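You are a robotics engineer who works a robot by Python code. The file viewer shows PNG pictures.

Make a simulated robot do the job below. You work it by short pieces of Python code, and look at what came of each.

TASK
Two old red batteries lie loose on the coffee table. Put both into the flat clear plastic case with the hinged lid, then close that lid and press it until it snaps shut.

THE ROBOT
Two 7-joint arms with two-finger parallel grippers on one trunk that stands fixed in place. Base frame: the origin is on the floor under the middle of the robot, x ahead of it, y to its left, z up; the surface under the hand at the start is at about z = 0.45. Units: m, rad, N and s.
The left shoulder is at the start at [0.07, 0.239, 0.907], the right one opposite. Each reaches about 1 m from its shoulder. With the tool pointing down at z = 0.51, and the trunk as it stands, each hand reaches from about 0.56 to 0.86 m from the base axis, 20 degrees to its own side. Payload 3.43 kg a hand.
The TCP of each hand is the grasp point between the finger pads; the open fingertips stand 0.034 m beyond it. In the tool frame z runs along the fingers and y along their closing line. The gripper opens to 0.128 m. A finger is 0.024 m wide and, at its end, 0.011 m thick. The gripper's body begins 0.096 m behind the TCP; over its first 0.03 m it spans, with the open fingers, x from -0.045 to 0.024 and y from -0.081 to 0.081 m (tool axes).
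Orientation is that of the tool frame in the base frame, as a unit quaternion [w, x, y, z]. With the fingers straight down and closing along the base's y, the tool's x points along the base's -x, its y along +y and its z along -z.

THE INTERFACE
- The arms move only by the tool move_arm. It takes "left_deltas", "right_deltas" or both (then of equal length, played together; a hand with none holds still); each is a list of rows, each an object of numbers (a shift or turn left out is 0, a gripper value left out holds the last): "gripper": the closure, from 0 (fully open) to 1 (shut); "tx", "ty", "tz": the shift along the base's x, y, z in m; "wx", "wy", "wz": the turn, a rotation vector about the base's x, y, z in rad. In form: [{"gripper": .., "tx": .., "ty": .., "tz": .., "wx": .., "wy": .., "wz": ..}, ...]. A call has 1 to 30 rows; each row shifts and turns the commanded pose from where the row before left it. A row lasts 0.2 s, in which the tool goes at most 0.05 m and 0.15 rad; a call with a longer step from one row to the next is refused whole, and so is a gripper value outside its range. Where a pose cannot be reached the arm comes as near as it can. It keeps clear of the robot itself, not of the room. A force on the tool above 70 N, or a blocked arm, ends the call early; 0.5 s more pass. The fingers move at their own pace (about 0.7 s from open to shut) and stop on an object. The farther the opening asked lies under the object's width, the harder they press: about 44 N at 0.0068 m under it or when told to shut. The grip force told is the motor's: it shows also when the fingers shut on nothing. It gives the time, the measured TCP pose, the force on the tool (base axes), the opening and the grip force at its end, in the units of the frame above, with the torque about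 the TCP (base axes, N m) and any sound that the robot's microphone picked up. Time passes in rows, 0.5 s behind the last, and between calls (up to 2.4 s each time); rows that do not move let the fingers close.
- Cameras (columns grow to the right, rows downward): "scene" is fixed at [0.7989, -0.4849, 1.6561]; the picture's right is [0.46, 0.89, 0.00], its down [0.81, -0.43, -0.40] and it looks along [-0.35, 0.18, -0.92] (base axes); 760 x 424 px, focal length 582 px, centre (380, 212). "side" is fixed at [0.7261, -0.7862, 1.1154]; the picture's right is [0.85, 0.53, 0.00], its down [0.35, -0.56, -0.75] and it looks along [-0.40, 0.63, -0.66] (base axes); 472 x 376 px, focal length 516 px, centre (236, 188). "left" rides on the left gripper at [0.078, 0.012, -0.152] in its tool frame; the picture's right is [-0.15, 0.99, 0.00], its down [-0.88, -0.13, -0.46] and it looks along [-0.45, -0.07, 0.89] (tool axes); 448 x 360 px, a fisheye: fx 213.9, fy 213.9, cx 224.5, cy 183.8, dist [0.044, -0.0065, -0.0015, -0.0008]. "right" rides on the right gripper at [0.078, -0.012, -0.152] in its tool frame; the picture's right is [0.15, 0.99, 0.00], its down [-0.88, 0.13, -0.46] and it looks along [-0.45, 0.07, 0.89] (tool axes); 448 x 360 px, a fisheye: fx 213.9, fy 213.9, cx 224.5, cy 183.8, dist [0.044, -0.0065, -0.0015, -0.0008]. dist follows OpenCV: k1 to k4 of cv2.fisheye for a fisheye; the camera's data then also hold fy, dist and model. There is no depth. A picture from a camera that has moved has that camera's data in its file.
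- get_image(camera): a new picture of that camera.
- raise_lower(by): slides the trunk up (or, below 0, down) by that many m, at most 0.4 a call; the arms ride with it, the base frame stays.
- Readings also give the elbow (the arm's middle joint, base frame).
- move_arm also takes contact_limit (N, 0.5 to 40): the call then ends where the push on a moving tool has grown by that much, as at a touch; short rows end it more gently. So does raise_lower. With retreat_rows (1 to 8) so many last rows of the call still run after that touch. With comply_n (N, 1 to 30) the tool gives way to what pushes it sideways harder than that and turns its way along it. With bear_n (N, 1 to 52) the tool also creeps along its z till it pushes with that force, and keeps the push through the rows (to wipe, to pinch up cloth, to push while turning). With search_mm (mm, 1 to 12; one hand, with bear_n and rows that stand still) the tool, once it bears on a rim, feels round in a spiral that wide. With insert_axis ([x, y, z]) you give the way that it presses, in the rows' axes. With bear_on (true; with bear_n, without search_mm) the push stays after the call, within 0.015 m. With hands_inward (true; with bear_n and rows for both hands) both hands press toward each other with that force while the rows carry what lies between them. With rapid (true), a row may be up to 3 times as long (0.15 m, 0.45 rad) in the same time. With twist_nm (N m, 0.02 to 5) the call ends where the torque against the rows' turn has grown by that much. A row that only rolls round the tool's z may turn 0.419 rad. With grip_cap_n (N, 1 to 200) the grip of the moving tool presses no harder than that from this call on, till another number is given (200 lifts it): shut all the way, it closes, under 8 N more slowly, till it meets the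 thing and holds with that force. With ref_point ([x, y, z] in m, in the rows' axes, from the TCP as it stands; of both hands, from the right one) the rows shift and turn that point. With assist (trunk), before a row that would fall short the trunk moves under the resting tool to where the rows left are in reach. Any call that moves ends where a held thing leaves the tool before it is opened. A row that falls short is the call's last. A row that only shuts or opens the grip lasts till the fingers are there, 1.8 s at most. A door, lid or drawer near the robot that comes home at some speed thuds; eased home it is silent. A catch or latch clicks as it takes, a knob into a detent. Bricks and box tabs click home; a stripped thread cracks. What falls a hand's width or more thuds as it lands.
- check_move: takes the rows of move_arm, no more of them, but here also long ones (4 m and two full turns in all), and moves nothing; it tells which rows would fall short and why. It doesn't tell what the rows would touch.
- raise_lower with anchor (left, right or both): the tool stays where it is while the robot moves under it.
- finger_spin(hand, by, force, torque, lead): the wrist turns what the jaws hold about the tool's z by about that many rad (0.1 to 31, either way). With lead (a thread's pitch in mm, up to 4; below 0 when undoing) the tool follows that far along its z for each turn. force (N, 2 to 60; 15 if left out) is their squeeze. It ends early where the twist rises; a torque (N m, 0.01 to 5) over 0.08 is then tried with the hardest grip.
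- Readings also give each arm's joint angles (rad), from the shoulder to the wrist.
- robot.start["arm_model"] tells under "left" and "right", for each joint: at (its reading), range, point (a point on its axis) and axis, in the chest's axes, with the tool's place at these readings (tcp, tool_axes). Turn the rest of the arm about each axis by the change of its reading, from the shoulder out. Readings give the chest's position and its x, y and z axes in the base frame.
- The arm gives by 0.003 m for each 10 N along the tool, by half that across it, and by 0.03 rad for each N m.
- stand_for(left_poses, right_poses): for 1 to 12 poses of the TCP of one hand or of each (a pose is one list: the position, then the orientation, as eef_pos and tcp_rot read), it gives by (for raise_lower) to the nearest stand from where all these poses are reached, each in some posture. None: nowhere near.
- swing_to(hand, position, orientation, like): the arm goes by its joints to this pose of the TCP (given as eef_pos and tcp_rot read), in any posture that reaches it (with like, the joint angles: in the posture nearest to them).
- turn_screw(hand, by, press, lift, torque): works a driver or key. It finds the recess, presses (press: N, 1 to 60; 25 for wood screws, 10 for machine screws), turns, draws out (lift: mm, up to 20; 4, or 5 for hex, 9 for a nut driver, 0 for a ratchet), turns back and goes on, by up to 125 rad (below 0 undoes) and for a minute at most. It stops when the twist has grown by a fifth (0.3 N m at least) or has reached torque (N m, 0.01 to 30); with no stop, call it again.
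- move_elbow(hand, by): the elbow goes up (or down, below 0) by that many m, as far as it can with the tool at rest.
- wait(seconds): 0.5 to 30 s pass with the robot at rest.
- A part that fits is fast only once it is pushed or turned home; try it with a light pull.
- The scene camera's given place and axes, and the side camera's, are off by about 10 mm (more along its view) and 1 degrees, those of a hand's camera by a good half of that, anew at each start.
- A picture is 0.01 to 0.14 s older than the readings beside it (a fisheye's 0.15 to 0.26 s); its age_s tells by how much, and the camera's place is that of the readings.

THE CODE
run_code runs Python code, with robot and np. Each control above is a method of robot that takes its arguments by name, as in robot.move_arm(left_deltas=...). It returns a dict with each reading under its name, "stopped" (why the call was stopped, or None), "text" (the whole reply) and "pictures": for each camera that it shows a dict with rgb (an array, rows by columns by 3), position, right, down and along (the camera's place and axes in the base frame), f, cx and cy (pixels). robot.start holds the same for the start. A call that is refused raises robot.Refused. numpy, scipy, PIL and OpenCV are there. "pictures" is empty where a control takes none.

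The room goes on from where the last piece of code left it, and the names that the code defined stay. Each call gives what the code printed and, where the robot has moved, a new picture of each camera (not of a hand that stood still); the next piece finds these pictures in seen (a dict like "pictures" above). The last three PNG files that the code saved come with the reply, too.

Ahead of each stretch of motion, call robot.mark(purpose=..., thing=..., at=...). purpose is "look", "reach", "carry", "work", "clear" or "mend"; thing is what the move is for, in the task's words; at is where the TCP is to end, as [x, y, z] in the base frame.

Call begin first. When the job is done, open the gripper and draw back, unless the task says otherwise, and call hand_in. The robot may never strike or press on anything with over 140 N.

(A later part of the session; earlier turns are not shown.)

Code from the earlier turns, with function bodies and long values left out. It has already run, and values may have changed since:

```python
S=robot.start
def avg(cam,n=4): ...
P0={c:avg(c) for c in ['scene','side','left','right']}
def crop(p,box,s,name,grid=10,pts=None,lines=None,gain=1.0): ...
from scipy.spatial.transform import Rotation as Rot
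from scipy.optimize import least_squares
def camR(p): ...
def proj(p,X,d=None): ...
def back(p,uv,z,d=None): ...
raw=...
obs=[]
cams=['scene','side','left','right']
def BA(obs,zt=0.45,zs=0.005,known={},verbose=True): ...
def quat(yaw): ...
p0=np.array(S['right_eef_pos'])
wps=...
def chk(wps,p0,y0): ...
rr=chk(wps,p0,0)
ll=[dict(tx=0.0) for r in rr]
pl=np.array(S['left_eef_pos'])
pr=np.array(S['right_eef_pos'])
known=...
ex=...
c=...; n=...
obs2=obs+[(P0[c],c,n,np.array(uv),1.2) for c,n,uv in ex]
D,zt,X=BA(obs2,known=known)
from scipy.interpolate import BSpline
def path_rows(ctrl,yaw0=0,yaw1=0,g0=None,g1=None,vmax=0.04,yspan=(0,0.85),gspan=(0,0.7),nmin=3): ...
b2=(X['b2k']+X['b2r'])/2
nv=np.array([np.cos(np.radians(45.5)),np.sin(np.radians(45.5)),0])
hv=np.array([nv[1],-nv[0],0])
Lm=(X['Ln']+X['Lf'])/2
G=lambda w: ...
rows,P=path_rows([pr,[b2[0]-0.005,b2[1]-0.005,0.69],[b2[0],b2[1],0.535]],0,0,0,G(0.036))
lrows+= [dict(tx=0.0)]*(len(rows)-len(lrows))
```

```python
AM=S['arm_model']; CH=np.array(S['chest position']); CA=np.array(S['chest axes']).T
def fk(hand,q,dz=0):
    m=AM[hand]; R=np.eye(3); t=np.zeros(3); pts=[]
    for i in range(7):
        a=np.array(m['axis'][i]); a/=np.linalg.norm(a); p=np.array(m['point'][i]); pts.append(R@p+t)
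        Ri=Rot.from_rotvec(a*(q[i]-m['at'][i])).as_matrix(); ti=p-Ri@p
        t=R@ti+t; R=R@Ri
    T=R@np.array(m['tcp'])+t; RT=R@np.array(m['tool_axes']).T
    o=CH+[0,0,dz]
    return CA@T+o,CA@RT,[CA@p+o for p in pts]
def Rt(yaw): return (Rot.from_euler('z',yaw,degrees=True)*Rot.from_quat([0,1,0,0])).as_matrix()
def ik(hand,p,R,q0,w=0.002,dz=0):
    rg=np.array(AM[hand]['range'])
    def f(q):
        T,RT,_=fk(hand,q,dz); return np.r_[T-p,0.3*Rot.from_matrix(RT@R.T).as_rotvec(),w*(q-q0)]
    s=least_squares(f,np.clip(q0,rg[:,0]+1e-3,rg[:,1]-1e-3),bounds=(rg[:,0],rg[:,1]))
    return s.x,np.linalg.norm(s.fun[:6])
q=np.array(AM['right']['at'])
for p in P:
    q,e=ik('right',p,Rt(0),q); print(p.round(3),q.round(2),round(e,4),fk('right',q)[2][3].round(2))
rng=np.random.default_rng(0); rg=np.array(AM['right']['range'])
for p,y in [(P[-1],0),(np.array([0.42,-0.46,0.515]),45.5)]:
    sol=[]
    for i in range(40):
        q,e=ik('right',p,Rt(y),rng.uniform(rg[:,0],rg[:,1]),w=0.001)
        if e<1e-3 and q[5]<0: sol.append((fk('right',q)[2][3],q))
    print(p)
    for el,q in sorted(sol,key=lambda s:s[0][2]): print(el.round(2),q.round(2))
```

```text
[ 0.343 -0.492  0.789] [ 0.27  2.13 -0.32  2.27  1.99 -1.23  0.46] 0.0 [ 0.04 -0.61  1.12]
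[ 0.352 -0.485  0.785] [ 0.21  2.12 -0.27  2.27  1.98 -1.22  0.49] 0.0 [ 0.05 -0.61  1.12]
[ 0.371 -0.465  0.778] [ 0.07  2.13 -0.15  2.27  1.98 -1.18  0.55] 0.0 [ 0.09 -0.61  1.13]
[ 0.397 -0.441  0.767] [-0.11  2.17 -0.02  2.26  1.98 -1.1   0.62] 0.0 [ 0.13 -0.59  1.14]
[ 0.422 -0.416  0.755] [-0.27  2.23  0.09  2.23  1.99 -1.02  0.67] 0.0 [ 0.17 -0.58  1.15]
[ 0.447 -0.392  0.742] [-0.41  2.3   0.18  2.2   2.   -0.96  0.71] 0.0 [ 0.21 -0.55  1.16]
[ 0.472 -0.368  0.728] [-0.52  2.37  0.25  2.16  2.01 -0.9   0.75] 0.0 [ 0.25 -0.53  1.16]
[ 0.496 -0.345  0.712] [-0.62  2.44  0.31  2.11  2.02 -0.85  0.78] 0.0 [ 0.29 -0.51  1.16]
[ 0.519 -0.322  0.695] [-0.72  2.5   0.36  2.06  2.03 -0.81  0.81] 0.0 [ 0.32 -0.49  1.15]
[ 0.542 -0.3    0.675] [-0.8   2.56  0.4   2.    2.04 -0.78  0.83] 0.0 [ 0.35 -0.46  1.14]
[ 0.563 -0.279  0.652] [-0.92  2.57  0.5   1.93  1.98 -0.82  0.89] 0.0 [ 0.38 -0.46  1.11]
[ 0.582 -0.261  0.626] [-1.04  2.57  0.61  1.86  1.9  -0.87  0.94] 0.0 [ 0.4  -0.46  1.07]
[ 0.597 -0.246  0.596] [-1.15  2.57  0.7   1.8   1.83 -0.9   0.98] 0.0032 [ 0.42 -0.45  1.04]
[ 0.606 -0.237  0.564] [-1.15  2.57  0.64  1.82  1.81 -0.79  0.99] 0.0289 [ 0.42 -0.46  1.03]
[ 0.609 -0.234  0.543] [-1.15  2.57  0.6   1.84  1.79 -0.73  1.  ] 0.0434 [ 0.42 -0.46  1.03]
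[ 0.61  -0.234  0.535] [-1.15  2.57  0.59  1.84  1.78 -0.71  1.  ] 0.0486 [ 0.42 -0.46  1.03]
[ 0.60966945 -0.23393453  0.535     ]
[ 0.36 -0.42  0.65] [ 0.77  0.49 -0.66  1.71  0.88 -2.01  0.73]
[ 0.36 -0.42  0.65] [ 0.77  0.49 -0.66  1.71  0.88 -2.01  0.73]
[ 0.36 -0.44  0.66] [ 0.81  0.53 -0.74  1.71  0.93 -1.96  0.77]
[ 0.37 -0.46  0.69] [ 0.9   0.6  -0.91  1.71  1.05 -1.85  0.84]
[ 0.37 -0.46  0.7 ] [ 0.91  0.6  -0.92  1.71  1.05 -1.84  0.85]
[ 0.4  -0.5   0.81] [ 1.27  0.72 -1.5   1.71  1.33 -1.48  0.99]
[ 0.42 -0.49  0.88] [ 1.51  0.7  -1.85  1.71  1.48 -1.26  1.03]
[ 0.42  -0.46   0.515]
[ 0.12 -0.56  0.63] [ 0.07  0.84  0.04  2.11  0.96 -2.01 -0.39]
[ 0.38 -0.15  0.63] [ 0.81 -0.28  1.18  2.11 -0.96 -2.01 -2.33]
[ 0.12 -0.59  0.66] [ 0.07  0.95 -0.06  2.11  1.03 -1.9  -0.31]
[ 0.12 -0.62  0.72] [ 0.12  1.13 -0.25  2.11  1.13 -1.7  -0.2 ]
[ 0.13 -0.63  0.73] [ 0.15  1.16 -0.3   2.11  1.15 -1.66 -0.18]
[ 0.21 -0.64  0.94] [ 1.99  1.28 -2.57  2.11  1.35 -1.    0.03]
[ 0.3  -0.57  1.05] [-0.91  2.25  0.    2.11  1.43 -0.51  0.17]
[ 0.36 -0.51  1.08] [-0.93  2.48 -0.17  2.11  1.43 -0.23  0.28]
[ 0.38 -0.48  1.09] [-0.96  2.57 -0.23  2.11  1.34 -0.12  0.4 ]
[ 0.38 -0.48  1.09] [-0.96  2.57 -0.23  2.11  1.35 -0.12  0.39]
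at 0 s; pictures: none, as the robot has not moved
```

```python
qs=np.array(AM['right']['at'])
for like in ([0.95,0.62,-1.0,1.71,1.1,-1.8,0.87],[1.15,0.69,-1.32,1.71,1.25,-1.6,0.95]):
  for z in (0.545,0.62):
    qe,e=ik('right',np.array([b2[0],b2[1],z]),Rt(0),np.array(like))
    print(z,qe.round(2),e)
    for u in np.linspace(0,1,11):
        T,RT,pts=fk('right',qs+(qe-qs)*u); tip=T+RT[:,2]*0.034
        print('  ',tip.round(3),'n',round((tip-Lm)@nv,3),'h',round((tip-Lm)@hv,3),'zaxis',RT[:,2].round(2),'el',pts[3].round(2),'wr',pts[5].round(2))
```

```text
0.545 [ 0.96  0.63 -0.98  1.71  1.11 -1.81  0.88] 3.8144061918654194e-07
   [ 0.34  -0.491  0.758] n -0.242 h -0.035 zaxis [ 0. -0. -1.] el [ 0.04 -0.61  1.13] wr [ 0.34 -0.49  1.03]
   [ 0.358 -0.506  0.727] n -0.241 h -0.012 zaxis [ 0.02  0.04 -1.  ] el [ 0.04 -0.64  1.07] wr [ 0.35 -0.52  1.  ]
   [ 0.378 -0.512  0.692] n -0.231 h 0.006 zaxis [ 0.03  0.09 -1.  ] el [ 0.06 -0.66  1.01] wr [ 0.37 -0.53  0.96]
   [ 0.401 -0.508  0.655] n -0.212 h 0.02 zaxis [ 0.03  0.12 -0.99] el [ 0.08 -0.67  0.95] wr [ 0.39 -0.54  0.92]
   [ 0.428 -0.494  0.618] n -0.183 h 0.029 zaxis [ 0.02  0.14 -0.99] el [ 0.11 -0.67  0.89] wr [ 0.42 -0.53  0.88]
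   [ 0.457 -0.47   0.583] n -0.145 h 0.034 zaxis [ 0.01  0.16 -0.99] el [ 0.15 -0.66  0.84] wr [ 0.45 -0.51  0.85]
   [ 0.489 -0.436  0.553] n -0.099 h 0.032 zaxis [-0.01  0.16 -0.99] el [ 0.19 -0.64  0.8 ] wr [ 0.49 -0.48  0.82]
   [ 0.521 -0.394  0.53 ] n -0.046 h 0.026 zaxis [-0.02  0.14 -0.99] el [ 0.24 -0.61  0.76] wr [ 0.53 -0.43  0.8 ]
   [ 0.553 -0.345  0.515] n 0.011 h 0.014 zaxis [-0.03  0.11 -0.99] el [ 0.29 -0.57  0.74] wr [ 0.56 -0.38  0.78]
   [ 0.583 -0.292  0.508] n 0.07 h -0.002 zaxis [-0.02  0.06 -1.  ] el [ 0.33 -0.52  0.72] wr [ 0.59 -0.31  0.78]
   [ 0.61  -0.234  0.511] n 0.13 h -0.023 zaxis [-0. -0. -1.] el [ 0.38 -0.47  0.72] wr [ 0.61 -0.23  0.78]
0.62 [ 1.06  0.63 -0.94  1.76  1.21 -1.93  0.93] 3.3080123720810423e-06
   [ 0.34  -0.491  0.758] n -0.242 h -0.035 zaxis [ 0. -0. -1.] el [ 0.04 -0.61  1.13] wr [ 0.34 -0.49  1.03]
   [ 0.355 -0.503  0.731] n -0.24 h -0.016 zaxis [ 0.02  0.05 -1.  ] el [ 0.04 -0.64  1.07] wr [ 0.35 -0.52  1.  ]
   [ 0.374 -0.507  0.701] n -0.23 h 0.0 zaxis [ 0.03  0.09 -1.  ] el [ 0.05 -0.66  1.01] wr [ 0.37 -0.53  0.97]
   [ 0.397 -0.501  0.669] n -0.209 h 0.013 zaxis [ 0.03  0.13 -0.99] el [ 0.08 -0.67  0.95] wr [ 0.39 -0.54  0.94]
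   [ 0.424 -0.486  0.639] n -0.179 h 0.021 zaxis [ 0.02  0.16 -0.99] el [ 0.11 -0.67  0.89] wr [ 0.42 -0.53  0.91]
   [ 0.455 -0.461  0.612] n -0.14 h 0.025 zaxis [ 0.    0.17 -0.99] el [ 0.15 -0.66  0.85] wr [ 0.45 -0.51  0.88]
   [ 0.487 -0.428  0.591] n -0.094 h 0.025 zaxis [-0.01  0.17 -0.99] el [ 0.2  -0.64  0.81] wr [ 0.49 -0.47  0.86]
   [ 0.521 -0.387  0.577] n -0.041 h 0.02 zaxis [-0.02  0.15 -0.99] el [ 0.25 -0.61  0.78] wr [ 0.53 -0.43  0.84]
   [ 0.553 -0.34   0.571] n 0.015 h 0.011 zaxis [-0.03  0.12 -0.99] el [ 0.3  -0.57  0.76] wr [ 0.56 -0.37  0.84]
   [ 0.583 -0.289  0.574] n 0.073 h -0.004 zaxis [-0.02  0.07 -1.  ] el [ 0.35 -0.52  0.75] wr [ 0.59 -0.31  0.84]
   [ 0.61  -0.234  0.586] n 0.13 h -0.023 zaxis [ 0.  0. -1.] el [ 0.39 -0.47  0.75] wr [ 0.61 -0.23  0.86]
0.545 [ 1.16  0.7  -1.3   1.71  1.27 -1.61  0.96] 4.2182276800867445e-07
   [ 0.34  -0.491  0.758] n -0.242 h -0.035 zaxis [ 0. -0. -1.] el [ 0.04 -0.61  1.13] wr [ 0.34 -0.49  1.03]
   [ 0.355 -0.504  0.726] n -0.241 h -0.015 zaxis [ 0.03  0.06 -1.  ] el [ 0.04 -0.64  1.07] wr [ 0.35 -0.52  1.  ]
   [ 0.374 -0.508  0.689] n -0.231 h 0.0 zaxis [ 0.04  0.12 -0.99] el [ 0.05 -0.66  1.01] wr [ 0.36 -0.54  0.96]
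   [ 0.396 -0.5    0.65 ] n -0.21 h 0.011 zaxis [ 0.04  0.17 -0.98] el [ 0.07 -0.67  0.95] wr [ 0.39 -0.55  0.92]
   [ 0.422 -0.482  0.612] n -0.178 h 0.017 zaxis [ 0.02  0.21 -0.98] el [ 0.1  -0.67  0.9 ] wr [ 0.42 -0.54  0.88]
   [ 0.452 -0.454  0.578] n -0.138 h 0.018 zaxis [ 0.    0.23 -0.97] el [ 0.14 -0.66  0.86] wr [ 0.45 -0.52  0.84]
   [ 0.483 -0.418  0.549] n -0.09 h 0.015 zaxis [-0.02  0.23 -0.97] el [ 0.19 -0.64  0.82] wr [ 0.49 -0.48  0.81]
   [ 0.515 -0.375  0.527] n -0.037 h 0.009 zaxis [-0.04  0.21 -0.98] el [ 0.24 -0.62  0.79] wr [ 0.53 -0.43  0.79]
   [ 0.547 -0.329  0.513] n 0.018 h -0.001 zaxis [-0.05  0.16 -0.99] el [ 0.29 -0.58  0.78] wr [ 0.56 -0.37  0.78]
   [ 0.579 -0.282  0.508] n 0.074 h -0.012 zaxis [-0.04  0.09 -1.  ] el [ 0.34 -0.54  0.77] wr [ 0.59 -0.31  0.78]
   [ 0.61  -0.234  0.511] n 0.13 h -0.023 zaxis [-0. -0. -1.] el [ 0.39 -0.49  0.78] wr [ 0.61 -0.23  0.78]
0.62 [ 1.27  0.71 -1.26  1.76  1.36 -1.72  0.99] 2.948520140572527e-06
   [ 0.34  -0.491  0.758] n -0.242 h -0.035 zaxis [ 0. -0. -1.] el [ 0.04 -0.61  1.13] wr [ 0.34 -0.49  1.03]
   [ 0.353 -0.502  0.73 ] n -0.241 h -0.018 zaxis [ 0.02  0.07 -1.  ] el [ 0.04 -0.64  1.07] wr [ 0.35 -0.52  1.  ]
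   [ 0.371 -0.503  0.698] n -0.229 h -0.005 zaxis [ 0.03  0.13 -0.99] el [ 0.05 -0.66  1.01] wr [ 0.36 -0.54  0.97]
   [ 0.393 -0.493  0.665] n -0.207 h 0.004 zaxis [ 0.03  0.18 -0.98] el [ 0.07 -0.67  0.96] wr [ 0.38 -0.54  0.93]
   [ 0.42  -0.474  0.634] n -0.174 h 0.009 zaxis [ 0.02  0.22 -0.97] el [ 0.1  -0.67  0.9 ] wr [ 0.41 -0.53  0.9 ]
   [ 0.45  -0.446  0.608] n -0.133 h 0.011 zaxis [ 0.    0.24 -0.97] el [ 0.15 -0.66  0.86] wr [ 0.45 -0.51  0.87]
   [ 0.482 -0.41   0.587] n -0.085 h 0.009 zaxis [-0.02  0.24 -0.97] el [ 0.19 -0.64  0.83] wr [ 0.49 -0.48  0.85]
   [ 0.516 -0.369  0.575] n -0.032 h 0.004 zaxis [-0.04  0.22 -0.97] el [ 0.25 -0.62  0.81] wr [ 0.53 -0.43  0.84]
   [ 0.548 -0.325  0.57 ] n 0.022 h -0.003 zaxis [-0.05  0.17 -0.98] el [ 0.3  -0.58  0.8 ] wr [ 0.56 -0.37  0.84]
   [ 0.58  -0.279  0.574] n 0.077 h -0.013 zaxis [-0.04  0.1  -0.99] el [ 0.35 -0.54  0.8 ] wr [ 0.59 -0.3   0.84]
   [ 0.61  -0.234  0.586] n 0.13 h -0.023 zaxis [ 0.  0. -1.] el [ 0.4  -0.5   0.81] wr [ 0.61 -0.23  0.86]
at 0 s; pictures: none, as the robot has not moved
```

```python
def pad(a,n): return a+[dict(tx=0.0)]*(n-len(a))
tail=chk([([b2[0],b2[1],0.485],0)]+wps[3:],np.array([b2[0],b2[1],0.535]),0)
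for ctrl in ([pr,[b2[0]-0.005,b2[1]-0.005,0.69],[b2[0],b2[1],0.535]],
             [pr,[0.42,-0.46,0.68],[b2[0]-0.005,b2[1]-0.005,0.66],[b2[0],b2[1],0.535]],
             [pr,[0.5,-0.46,0.70],[b2[0],b2[1]-0.005,0.66],[b2[0],b2[1],0.535]],
             [pr,[0.58,-0.265,0.66],[b2[0],b2[1],0.62],[b2[0],b2[1],0.535]]):
    rws,PP=path_rows(ctrl,vmax=0.048)
    print(len(rws),robot.check_move(right_deltas=rws,left_deltas=pad(lrows[:9],len(rws)))['text'])
    al=(rws+tail)[:30]
    print('   ',robot.check_move(right_deltas=al,left_deltas=pad(lrows[:9],len(al)))['text'])
```

```text
13 every row is in reach
    every row is in reach
13 every row is in reach
    every row is in reach
13 every row is in reach
    every row is in reach
13 every row is in reach
    every row is in reach
at 0 s; pictures: scene, side
```

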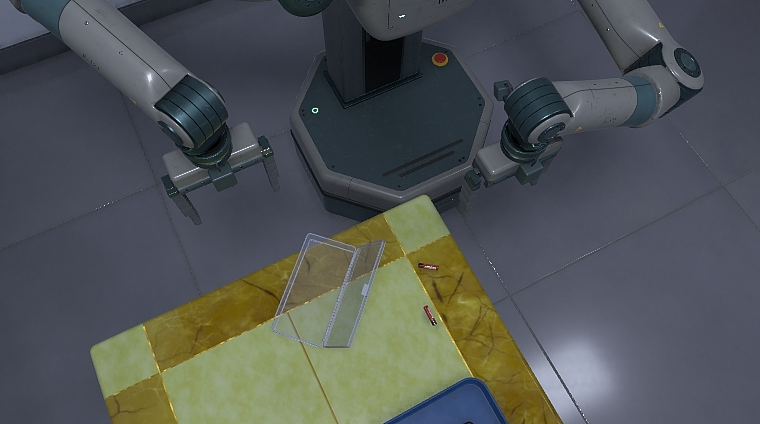

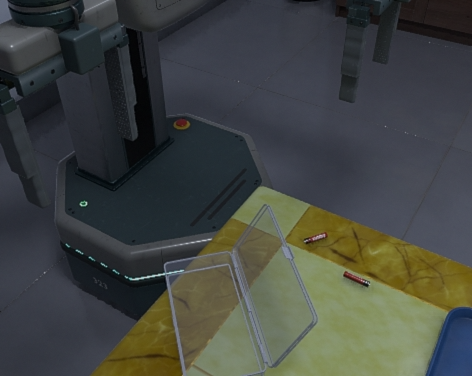

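```python
for ctrl in ([pr,[0.42,-0.46,0.68],[b2[0]-0.005,b2[1]-0.005,0.68],[b2[0],b2[1],0.535]],
             [pr,[0.5,-0.46,0.70],[b2[0],b2[1]-0.005,0.68],[b2[0],b2[1],0.535]],
             [pr,[b2[0]-0.005,b2[1]-0.005,0.66],[b2[0],b2[1],0.535]]):
  for vm in (0.049,0.044,0.04,0.035,0.03):
    rws,PP=path_rows(ctrl,0,0,0,G(0.036),vmax=vm)
    print(len(rws),robot.check_move(right_deltas=rws,left_deltas=pad(lrows[:9],len(rws)))['text'][:150])
  print()
```

```text
13 right hand would fall short: row 11, 12, 13 (row 11: joint 1, 2 at its end (1 is at the shoulder); short by 0.032 m and 0.0 rad; another posture of th
14 right hand would fall short: row 12, 13, 14 (row 12: joint 1, 2 at its end (1 is at the shoulder); short by 0.035 m and 0.0 rad; another posture of th
15 right hand would fall short: row 13, 14, 15 (row 13: joint 1, 2 at its end (1 is at the shoulder); short by 0.037 m and 0.0 rad; another posture of th
17 right hand would fall short: row 14, 15, 16, 17 (row 14: joint 1, 2 at its end (1 is at the shoulder); short by 0.01 m and 0.0 rad; another posture of
19 right hand would fall short: row 16, 17, 18 (row 16: joint 1, 2 at its end (1 is at the shoulder); short by 0.017 m and 0.0 rad; another posture of th

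13 right hand would fall short: row 11, 12, 13 (row 11: joint 1, 2 at its end (1 is at the shoulder); short by 0.033 m and 0.0 rad; another posture of th
14 right hand would fall short: row 12, 13, 14 (row 12: joint 1, 2 at its end (1 is at the shoulder); short by 0.038 m and 0.0 rad; another posture of th
15 right hand would fall short: row 13, 14, 15 (row 13: joint 1, 2 at its end (1 is at the shoulder); short by 0.039 m and 0.0 rad; another posture of th
17 right hand would fall short: row 14, 15, 16, 17 (row 14: joint 1, 2 at its end (1 is at the shoulder); short by 0.011 m and 0.0 rad; another posture o
20 right hand would fall short: row 17, 18, 19 (row 17: joint 1, 2 at its end (1 is at the shoulder); short by 0.021 m and 0.0 rad; another posture of th

12 right hand would fall short: row 10, 11, 12 (row 10: joint 1, 2 at its end (1 is at the shoulder); short by 0.022 m and 0.0 rad; another posture of th
13 right hand would fall short: row 11, 12, 13 (row 11: joint 1, 2 at its end (1 is at the shoulder); short by 0.026 m and 0.0 rad; another posture of th
14 right hand would fall short: row 12, 13, 14 (row 12: joint 1, 2 at its end (1 is at the shoulder); short by 0.029 m and 0.0 rad; another posture of th
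16 right hand would fall short: row 14, 15, 16 (row 14: joint 1, 2 at its end (1 is at the shoulder); short by 0.034 m and 0.0 rad; another posture of th
18 right hand would fall short: row 15, 16, 17, 18 (row 15: joint 1, 2 at its end (1 is at the shoulder); short by 0.011 m and 0.0 rad; another posture o
at 0 s; pictures: scene, side
```

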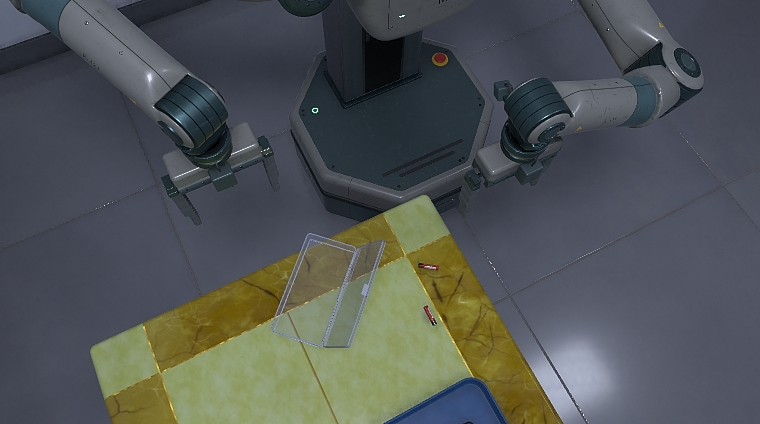

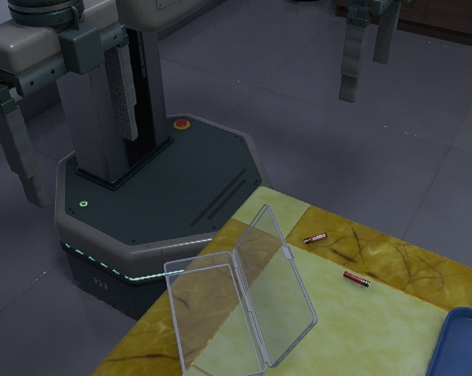

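```python
tgt=np.array([0.588,-0.268,0.695])
qe,e=ik('right',tgt,Rt(0),np.array([1.35,0.78,-1.26,1.8,1.45,-1.75,0.99]))
print(qe.round(2),e)
mn=1
for u in np.linspace(0,1,41):
    T,RT,pts=fk('right',qs+(qe-qs)*u)
    for s_ in (-1,1): mn=min(mn,(T+RT@np.array([0,s_*0.075,0.034]))[2])
print('lowest tip',mn)
assert mn>0.62
pre=np.array([b2[0],b2[1],0.535])
robot.mark(purpose='reach',thing='first red battery',at=[float(b2[0]),float(b2[1]),0.485])
r=robot.swing_to(hand='right',position=[float(v) for v in tgt],orientation=[float(v) for v in quat(0)],like=[float(v) for v in qe])
print(r['text'])
Pmid=robot.get_image(camera='right')['pictures']['right']
p=np.array(r['right_eef_pos'])
rws,PP=path_rows([p,[b2[0],b2[1],0.62],pre],0,0,0,G(0.036),vmax=0.04)
lr,_=path_rows([pl,pl+[0,0.15,0]],vmax=0.04)
n=max(len(rws),len(lr))
c=robot.check_move(right_deltas=pad(rws,n),left_deltas=pad(lr,n))['text']; print(c)
if c.startswith('every') and r['stopped'] is None:
    r=robot.move_arm(right_deltas=pad(rws,n),left_deltas=pad(lr,n)); print(r['text'])
```

```text
[ 1.39  0.81 -1.24  1.84  1.5  -1.79  1.  ] 1.287744355457774e-06
lowest tip 0.6110295660927914
Traceback (most recent call last):
  File "code10", line 10, in <module>
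    assert mn>0.62
           ^^^^^^^
AssertionError
at 0 s; pictures: none, as the robot has not moved
```

```python
tgt=np.array([0.585,-0.272,0.715])
qe,e=ik('right',tgt,Rt(0),np.array([1.33,0.80,-1.2,1.8,1.47,-1.8,0.99]))
print(qe.round(2),e)
mn=1
for u in np.linspace(0,1,41):
    T,RT,pts=fk('right',qs+(qe-qs)*u)
    for s_ in (-1,1): mn=min(mn,(T+RT@np.array([0,s_*0.075,0.034]))[2])
print('lowest tip',mn)
assert mn>0.62
pre=np.array([b2[0],b2[1],0.535])
robot.mark(purpose='reach',thing='first red battery',at=[float(b2[0]),float(b2[1]),0.485])
r=robot.swing_to(hand='right',position=[float(v) for v in tgt],orientation=[float(v) for v in quat(0)],like=[float(v) for v in qe])
print(r['text'])
Pmid=robot.get_image(camera='right')['pictures']['right']
p=np.array(r['right_eef_pos'])
rws,PP=path_rows([p,[b2[0],b2[1],0.62],pre],0,0,0,G(0.036),vmax=0.04)
lr,_=path_rows([pl,pl+[0,0.15,0]],vmax=0.04)
n=max(len(rws),len(lr))
c=robot.check_move(right_deltas=pad(rws,n),left_deltas=pad(lr,n))['text']; print(c)
if c.startswith('every') and r['stopped'] is None:
    r=robot.move_arm(right_deltas=pad(rws,n),left_deltas=pad(lr,n)); print(r['text'])
```

```text
[ 1.38  0.81 -1.18  1.85  1.51 -1.85  1.01] 1.3773519275021242e-06
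lowest tip 0.6242695550332148
time: 5.1
left_eef_pos: [0.517, -0.0748, 0.7501]
left_tcp_rot: [-0.001, 0.0, 1.0, 0.001]
left_ft_force: [0.6, 1.0, 0.5]
left_torque: [-0.01, 0.02, 0.01]
left_width: 0.1278
left_gripper_force: 0.0
left_joint angles: [1.401, 0.052, -1.138, 1.735, 1.457, -2.014, 1.62]
left_elbow: [0.4969, 0.2324, 0.8481]
right_eef_pos: [0.5846, -0.273, 0.7135]
right_tcp_rot: [0.0, 0.001, 1.0, 0.002]
right_ft_force: [-0.5, 0.2, 0.7]
right_torque: [-0.03, 0.02, -0.01]
right_width: 0.1282
right_gripper_force: 0.1
right_joint angles: [1.422, 0.822, -1.23, 1.862, 1.538, -1.819, 1.021]
right_elbow: [0.3846, -0.5324, 0.8702]
trunk travel left (down, up): [-0.387, 0.553]
chest position: [0.0037, -0.0005, 0.9059]
chest axes: [[1.0, 0.0, -0.0044], [0.0, 1.0, 0.0015], [0.0044, -0.0015, 1.0]]
every row is in reach
time: 7.7
left_eef_pos: [0.5161, 0.0734, 0.7506]
left_tcp_rot: [-0.001, 0.0, 1.0, 0.0]
left_ft_force: [0.2, 0.1, 0.2]
left_torque: [-0.01, -0.01, -0.02]
left_width: 0.1278
left_gripper_force: 0.0
left_joint angles: [1.651, 0.471, -1.438, 1.981, 1.702, -1.698, 1.522]
left_elbow: [0.4632, 0.4044, 0.9443]
right_eef_pos: [0.6114, -0.2319, 0.5373]
right_tcp_rot: [-0.001, 0.002, 1.0, -0.001]
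right_ft_force: [-0.8, 0.1, -0.2]
right_torque: [-0.02, 0.0, 0.01]
right_width: 0.0364
right_gripper_force: 0.1
right_joint angles: [1.215, 0.71, -1.393, 1.719, 1.292, -1.552, 0.991]
right_elbow: [0.3953, -0.4953, 0.7893]
left joints allow a turn about the tool's z of: [4.538, -1.396]
right joints allow a turn about the tool's z of: [2.094, -4.014]
trunk travel left (down, up): [-0.387, 0.553]
chest position: [0.004, -0.0009, 0.9057]
chest axes: [[1.0, 0.0, -0.0044], [0.0, 1.0, 0.0006], [0.0044, -0.0006, 1.0]]
at 8 s; pictures: scene, right, left, side
```

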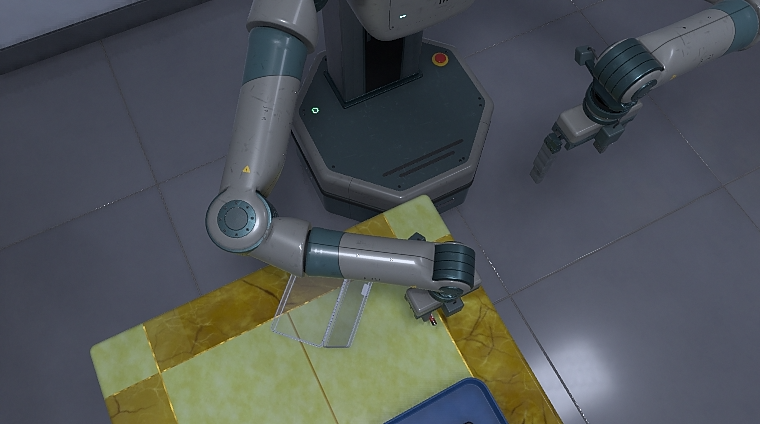

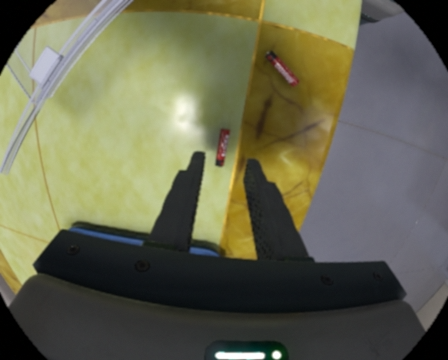

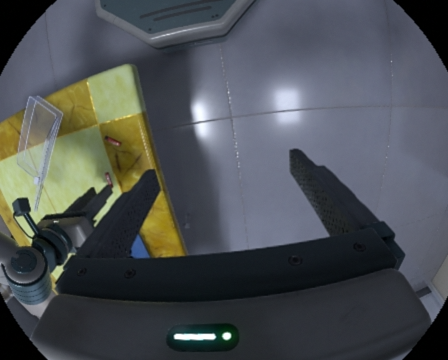

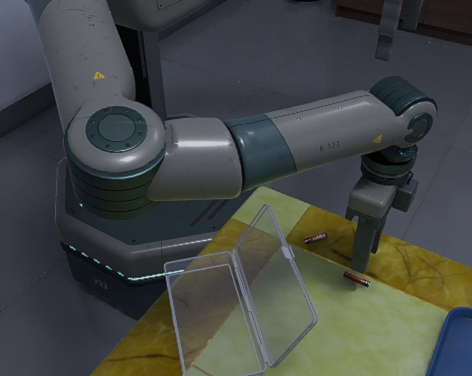

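```python
P1={c:avg(c,3) for c in ['side','left','right']}
ri=robot.get_image(camera='right'); print(ri['text'], ri.keys())
print(P1['right']['position'],seen['right']['position'],Pmid['position'])
crop(P1['right'],(170,0,370,200),6,'a.png')
crop(P1['side'],(280,200,400,310),10,'b.png',gain=1.4)
crop(Pmid,(60,0,320,190),5,'c.png')
```

```text
taken dict_keys(['stopped', 'text', 'taken', 'pictures'])
[ 0.534  -0.244   0.6905] [ 0.534  -0.244   0.6905] [ 0.508  -0.2837  0.8687]
at 8 s; pictures: a.png, b.png, c.png
```

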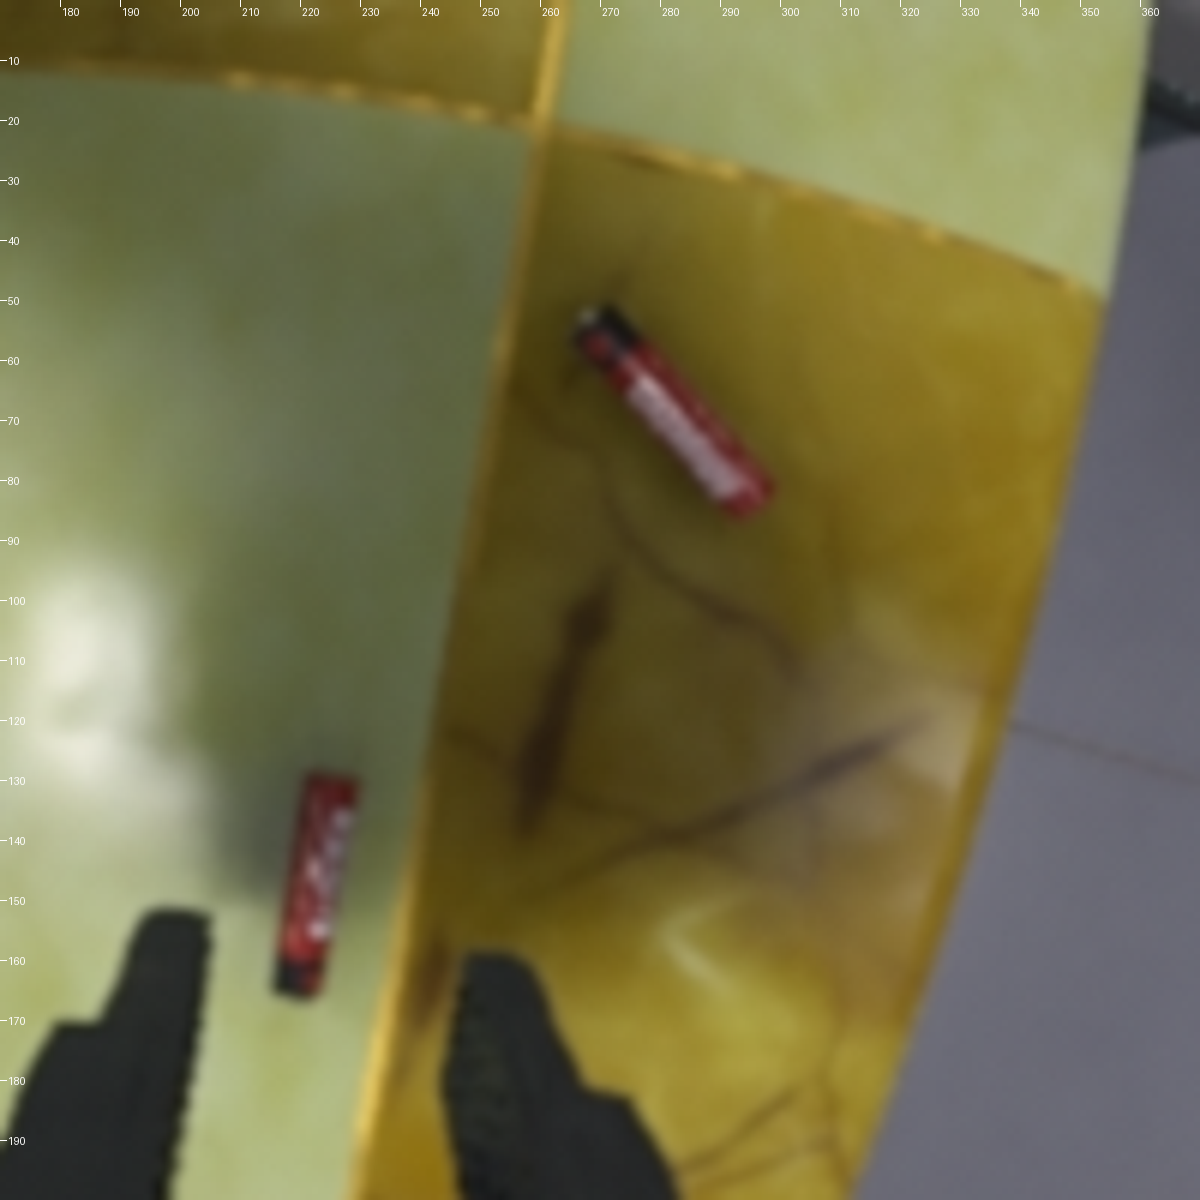

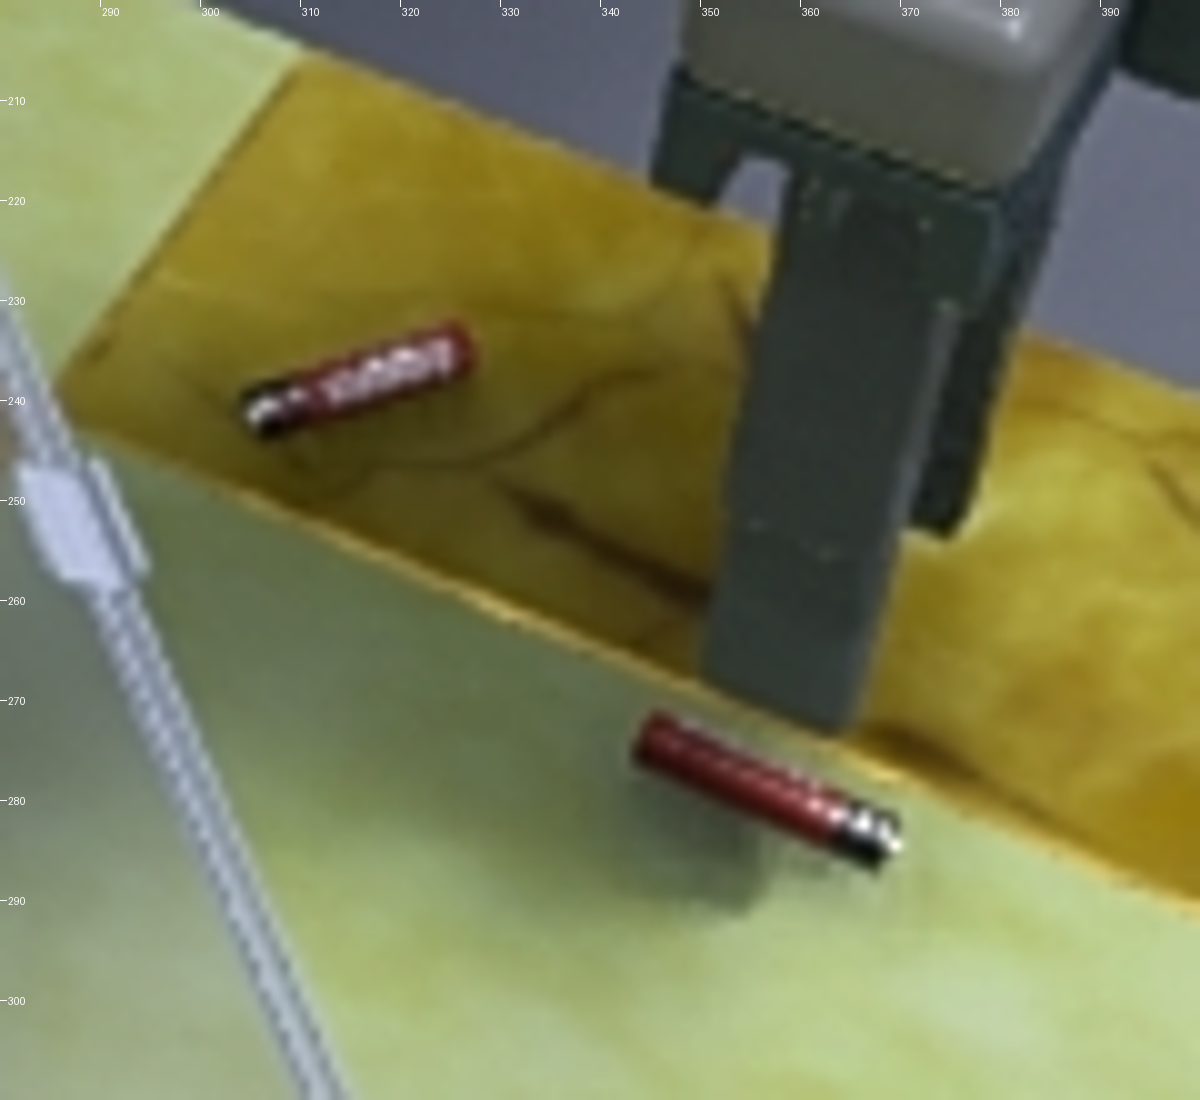

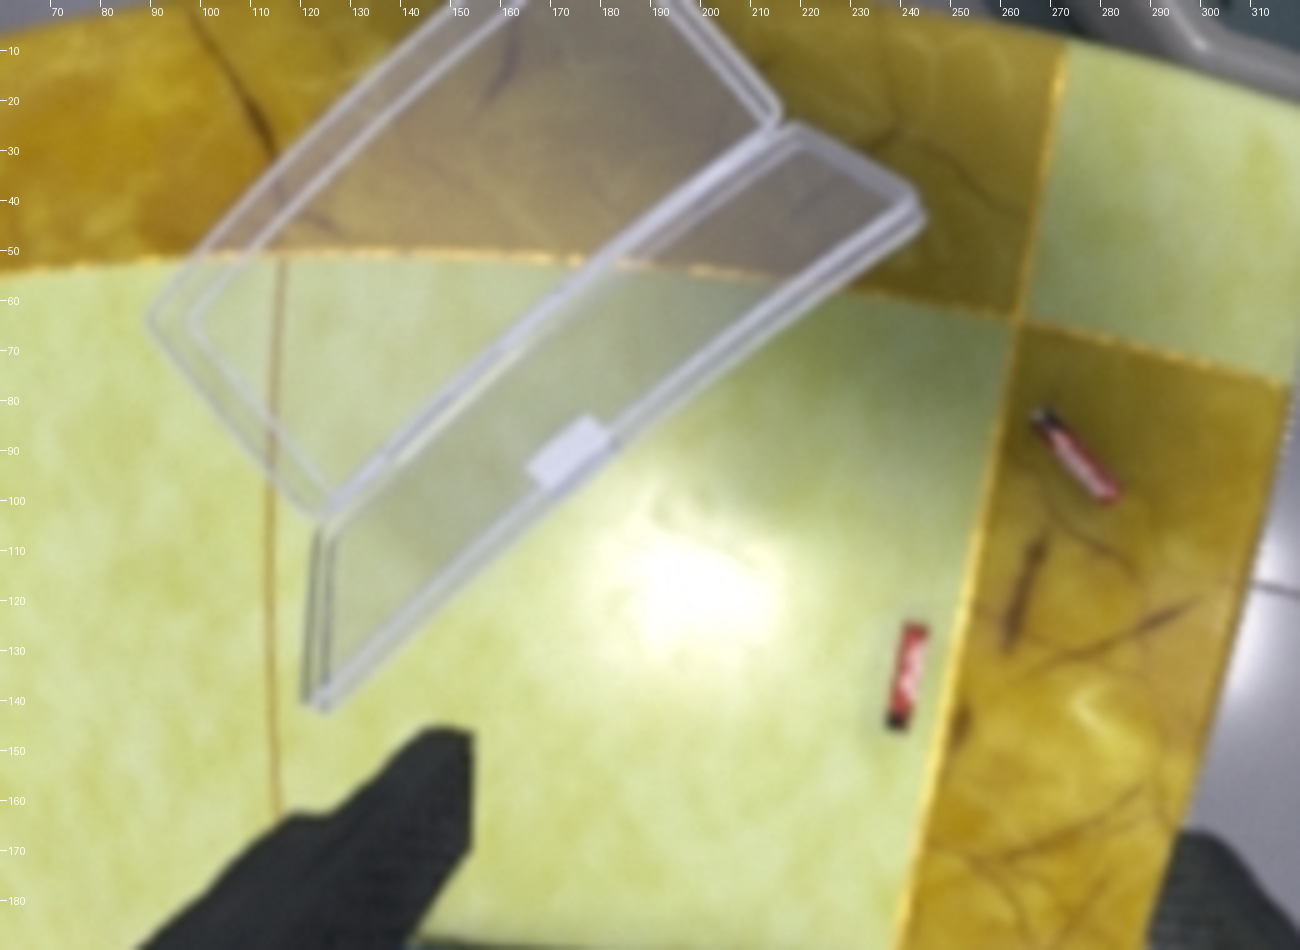

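```python
def tool(r,h='right'):
    q=r[h+'_tcp_rot']; return np.array(r[h+'_eef_pos']),Rot.from_quat([q[1],q[2],q[3],q[0]]).as_matrix()
p1,R1=tool(r)
w=0.0182
known.update(g1=p1+R1@[.012,-w,.034],g2=p1+R1@[.012,w,.034],g3=p1+R1@[-.012,-w-.011,.034],g4=p1+R1@[.012,-w-.011,.034],g5=p1+R1@[-.012,w,.034],
 f10=pr+[-.012,-.064,-.034],f11=pr+[.012,-.064,-.034])
def mk(p,c,o,s,dd,sig=0.6): return [(p,c,n,np.array([o[0]+x/s,o[1]+y/s]),sig) for n,(x,y) in dd.items()]
obs3=obs2+mk(P1['right'],'right',(170,0),6,dict(cross=(542,126),b1k=(590,317),b1r=(759,506),b2r=(333,776),b2k=(296,997),g1=(213,911),g2=(463,952),g5=(440,1085),tt1=(540,777)),0.7)\
 +mk(P1['side'],'side',(280,200),10,dict(g3=(840,738),g4=(697,683),g5=(948,542),tt1=(700,590)),0.7)\
 +mk(Pmid,'right',(60,0),5,dict(cross=(1020,319),T=(283,255),b1k=(1039,412),b1r=(1114,498),b2r=(918,624),b2k=(896,731)))\
 +mk(Pmid,'right',(60,0),5,dict(D=(142,320),C=(318,525),Db=(188,322),Lf=(315,712),Ln=(924,205),tab=(570,455)),1.2)\
 +mk(P0['right'],'right',(60,0),5,dict(f10=(474,731),f11=(472,850)),0.8)
obs3=[o for o in obs3 if o[2]!='tt1']
D,zt,X=BA(obs3,known=known,zs=0.01)
XX=dict(X)
for p_,c,n,uv,s in obs3:
    e=proj(p_,XX[n],D[c])[0]-uv
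    if np.abs(e).max()>1.2: print(c,n,e.round(1))
b2=(X['b2k']+X['b2r'])/2; b1=(X['b1k']+X['b1r'])/2
for a,b in [('b1k','b1r'),('b2r','b2k')]:
    v=X[b]-X[a]; print(a,b,np.linalg.norm(v).round(4),np.degrees(np.arctan2(v[1],v[0])).round(1))
print(b1,b2)
```

```text
cost 55.09295548017985 z 0.4489404143104882
scene [ 0.0106  0.0027  0.007   0.0005  0.0116 -0.0196]
side [ 0.0014 -0.0021 -0.006   0.0039 -0.0036  0.0035]
left [ 0.0028 -0.0018  0.0011  0.0032 -0.0038 -0.0044]
right [ 0.001  -0.0018  0.0105 -0.0042  0.0003 -0.0046]
A [ 0.3372 -0.3899  0.4772]
Ab [ 0.3421 -0.3877  0.4504]
B [ 0.413  -0.3093  0.477 ]
Bb [ 0.4141 -0.3142  0.45  ]
C [ 0.5711 -0.4633  0.4773]
Cb [ 0.5605 -0.4577  0.4514]
D [ 0.4942 -0.5403  0.4773]
Db [ 0.4948 -0.5372  0.4505]
Lf [ 0.6129 -0.4199  0.5702]
Ln [ 0.4559 -0.2658  0.5706]
T [ 0.4689 -0.4967  0.4489]
b1k [ 0.5007 -0.2046  0.454 ]
b1r [ 0.5263 -0.1691  0.4541]
b2k [ 0.6309 -0.2351  0.4547]
b2r [ 0.5874 -0.2349  0.4541]
cross [ 0.4674 -0.217   0.4489]
tab [ 0.5316 -0.345   0.5789]
scene A [-1.4  1. ]
side Cb [0.2 1.8]
left Ln [ 0.1 -1.8]
right A [3.  0.7]
right Cb [ 2.8 -1.8]
side f3 [ 1.4 -0.2]
right f5 [-1.6 -0.3]
right f3 [-1.6  1.1]
right Ln [-1.3  0.3]
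b1k b1r 0.0438 54.2
b2r b2k 0.0435 -0.3
[ 0.51350019 -0.18683149  0.45404081] [ 0.60915783 -0.23498381  0.45441536]
at 8 s; pictures: none, as the robot has not moved
```

```python
def show(r):
    print({k:r[k] for k in ['stopped','time','right_eef_pos','right_tcp_rot','right_ft_force','right_torque','right_width','right_gripper_force','right_joint angles']})
    for l in r['text'].split('\n'):
        if not l.startswith(('left','right_','right joints','trunk travel','chest','time')): print('  >',l)
g2=np.array([b2[0],b2[1],0.4852])
robot.mark(purpose='reach',thing='first red battery',at=[float(v) for v in g2])
rws,PP=path_rows([p1,[g2[0],g2[1],0.52],g2],vmax=0.02)
r=robot.move_arm(right_deltas=rws,contact_limit=5); show(r)
Pg=robot.get_image(camera='right')['pictures']['right']
if r['stopped'] is None and abs(r['right_eef_pos'][2]-g2[2])<0.0013:
    r=robot.move_arm(right_deltas=[dict(gripper=1.0)],grip_cap_n=18); show(r)
crop(robot.get_image(camera='right')['pictures']['right'],(170,110,290,230),8,'a.png',gain=1.5)
crop(robot.get_image(camera='side')['pictures']['side'],(300,220,400,310),10,'b.png',gain=1.5)
```

```text
{'stopped': None, 'time': 10.2, 'right_eef_pos': [0.6085, -0.2353, 0.4851], 'right_tcp_rot': [-0.001, 0.002, 1.0, -0.001], 'right_ft_force': [0.4, -0.3, 0.6], 'right_torque': [0.0, 0.01, 0.01], 'right_width': 0.0364, 'right_gripper_force': 0.1, 'right_joint angles': [1.14, 0.7, -1.414, 1.67, 1.227, -1.48, 0.963]}
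{'stopped': None, 'time': 12.1, 'right_eef_pos': [0.6093, -0.2354, 0.484], 'right_tcp_rot': [-0.004, 0.001, 1.0, 0.0], 'right_ft_force': [-0.6, 0.1, -0.1], 'right_torque': [-0.05, -0.04, 0.01], 'right_width': 0.0092, 'right_gripper_force': 24.7, 'right_joint angles': [1.138, 0.698, -1.412, 1.667, 1.23, -1.48, 0.96]}
at 12 s; pictures: scene, right, side, a.png, b.png
```

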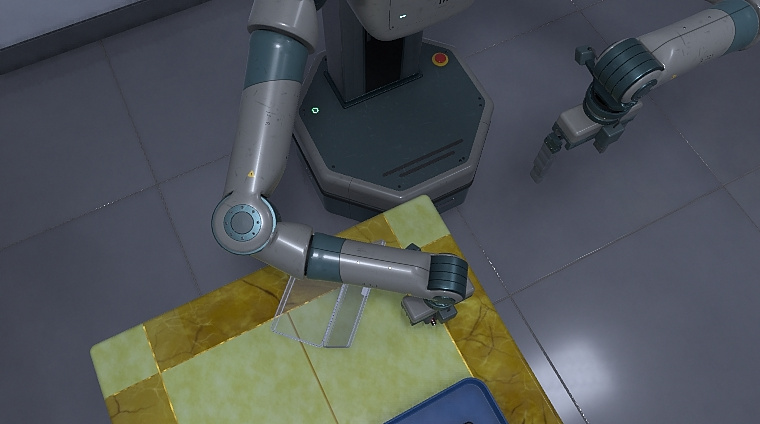

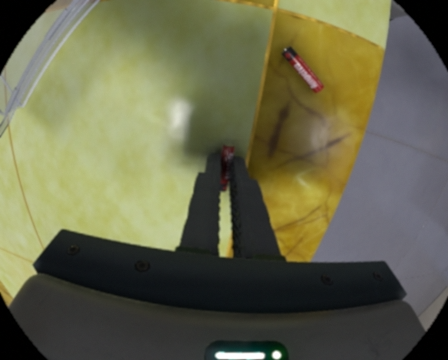

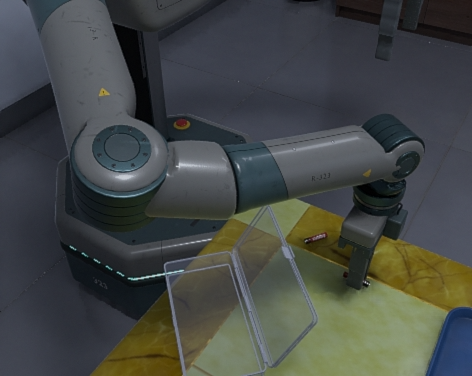

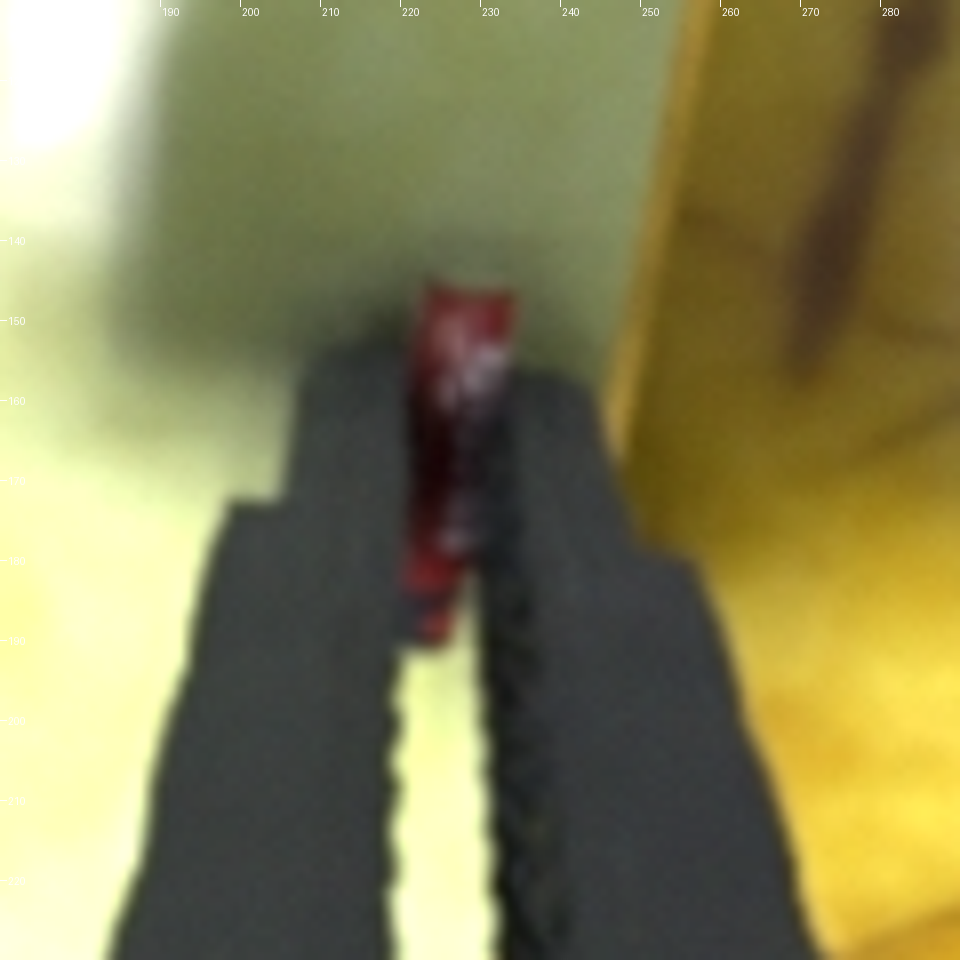

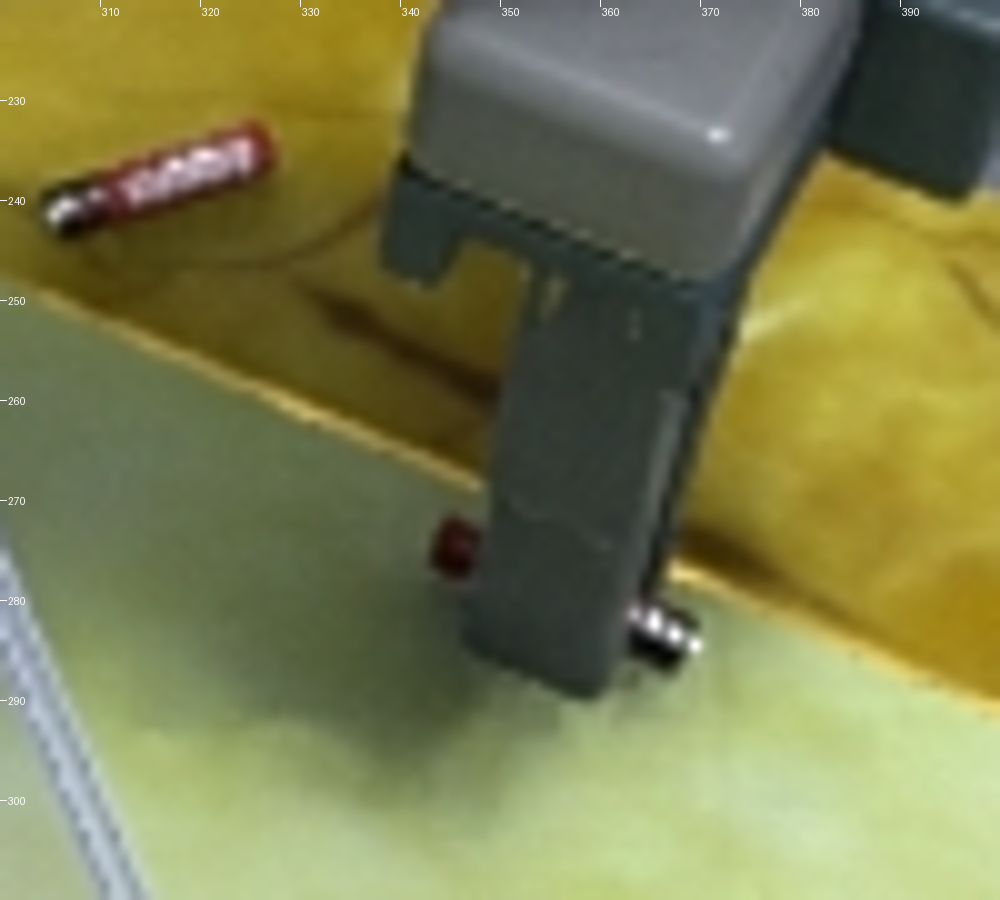

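```python
Cc=(X['A']+X['B']+X['C']+X['D'])/4; Lm=(X['Ln']+X['Lf'])/2
p,_=tool(r)
pl1=Cc+0.035*hv; pl1[2]=0.4865
rws,PP=path_rows([p,[p[0],p[1],0.665],[pl1[0],pl1[1],0.665],[pl1[0],pl1[1],0.503]],0,45.5,vmax=0.036,yspan=(0.12,0.8))
for q_ in PP: print(q_.round(3),round((q_-Lm)@nv,3),round(q_[2]-0.036-0.585,3))
c=robot.check_move(right_deltas=rws)['text']; print(c)
ok=all(q_[2]-0.036-0.585>0.015 for q_ in PP if -0.06<(q_-Lm)@nv<0.05)
if c.startswith('every') and ok:
    robot.mark(purpose='carry',thing='first red battery',at=[float(v) for v in pl1])
    r=robot.move_arm(right_deltas=rws); show(r)
```

```text
[ 0.609 -0.235  0.484] 0.129 -0.137
[ 0.609 -0.236  0.495] 0.129 -0.126
[ 0.608 -0.237  0.522] 0.128 -0.099
[ 0.606 -0.241  0.557] 0.123 -0.064
[ 0.601 -0.249  0.591] 0.113 -0.03
[ 0.592 -0.263  0.622] 0.097 0.001
[ 0.579 -0.285  0.646] 0.073 0.025
[ 0.563 -0.312  0.661] 0.042 0.04
[ 0.545 -0.342  0.665] 0.008 0.044
[ 0.527 -0.371  0.662] -0.026 0.041
[ 0.51  -0.399  0.649] -0.057 0.028
[ 0.496 -0.422  0.627] -0.083 0.006
[ 0.487 -0.437  0.596] -0.101 -0.025
[ 0.482 -0.446  0.563] -0.11 -0.058
[ 0.479 -0.449  0.531] -0.115 -0.09
[ 0.479 -0.45   0.511] -0.115 -0.11
[ 0.479 -0.45   0.503] -0.116 -0.118
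every row is in reach
{'stopped': None, 'time': 15.7, 'right_eef_pos': [0.4745, -0.4505, 0.5039], 'right_tcp_rot': [-0.002, -0.385, 0.923, 0.001], 'right_ft_force': [-0.5, 1.0, 0.0], 'right_torque': [0.0, 0.0, 0.0], 'right_width': 0.0092, 'right_gripper_force': 24.5, 'right_joint angles': [1.07, 1.271, -1.428, 1.965, 1.302, -1.319, -0.073]}
at 16 s; pictures: scene, right, side
```

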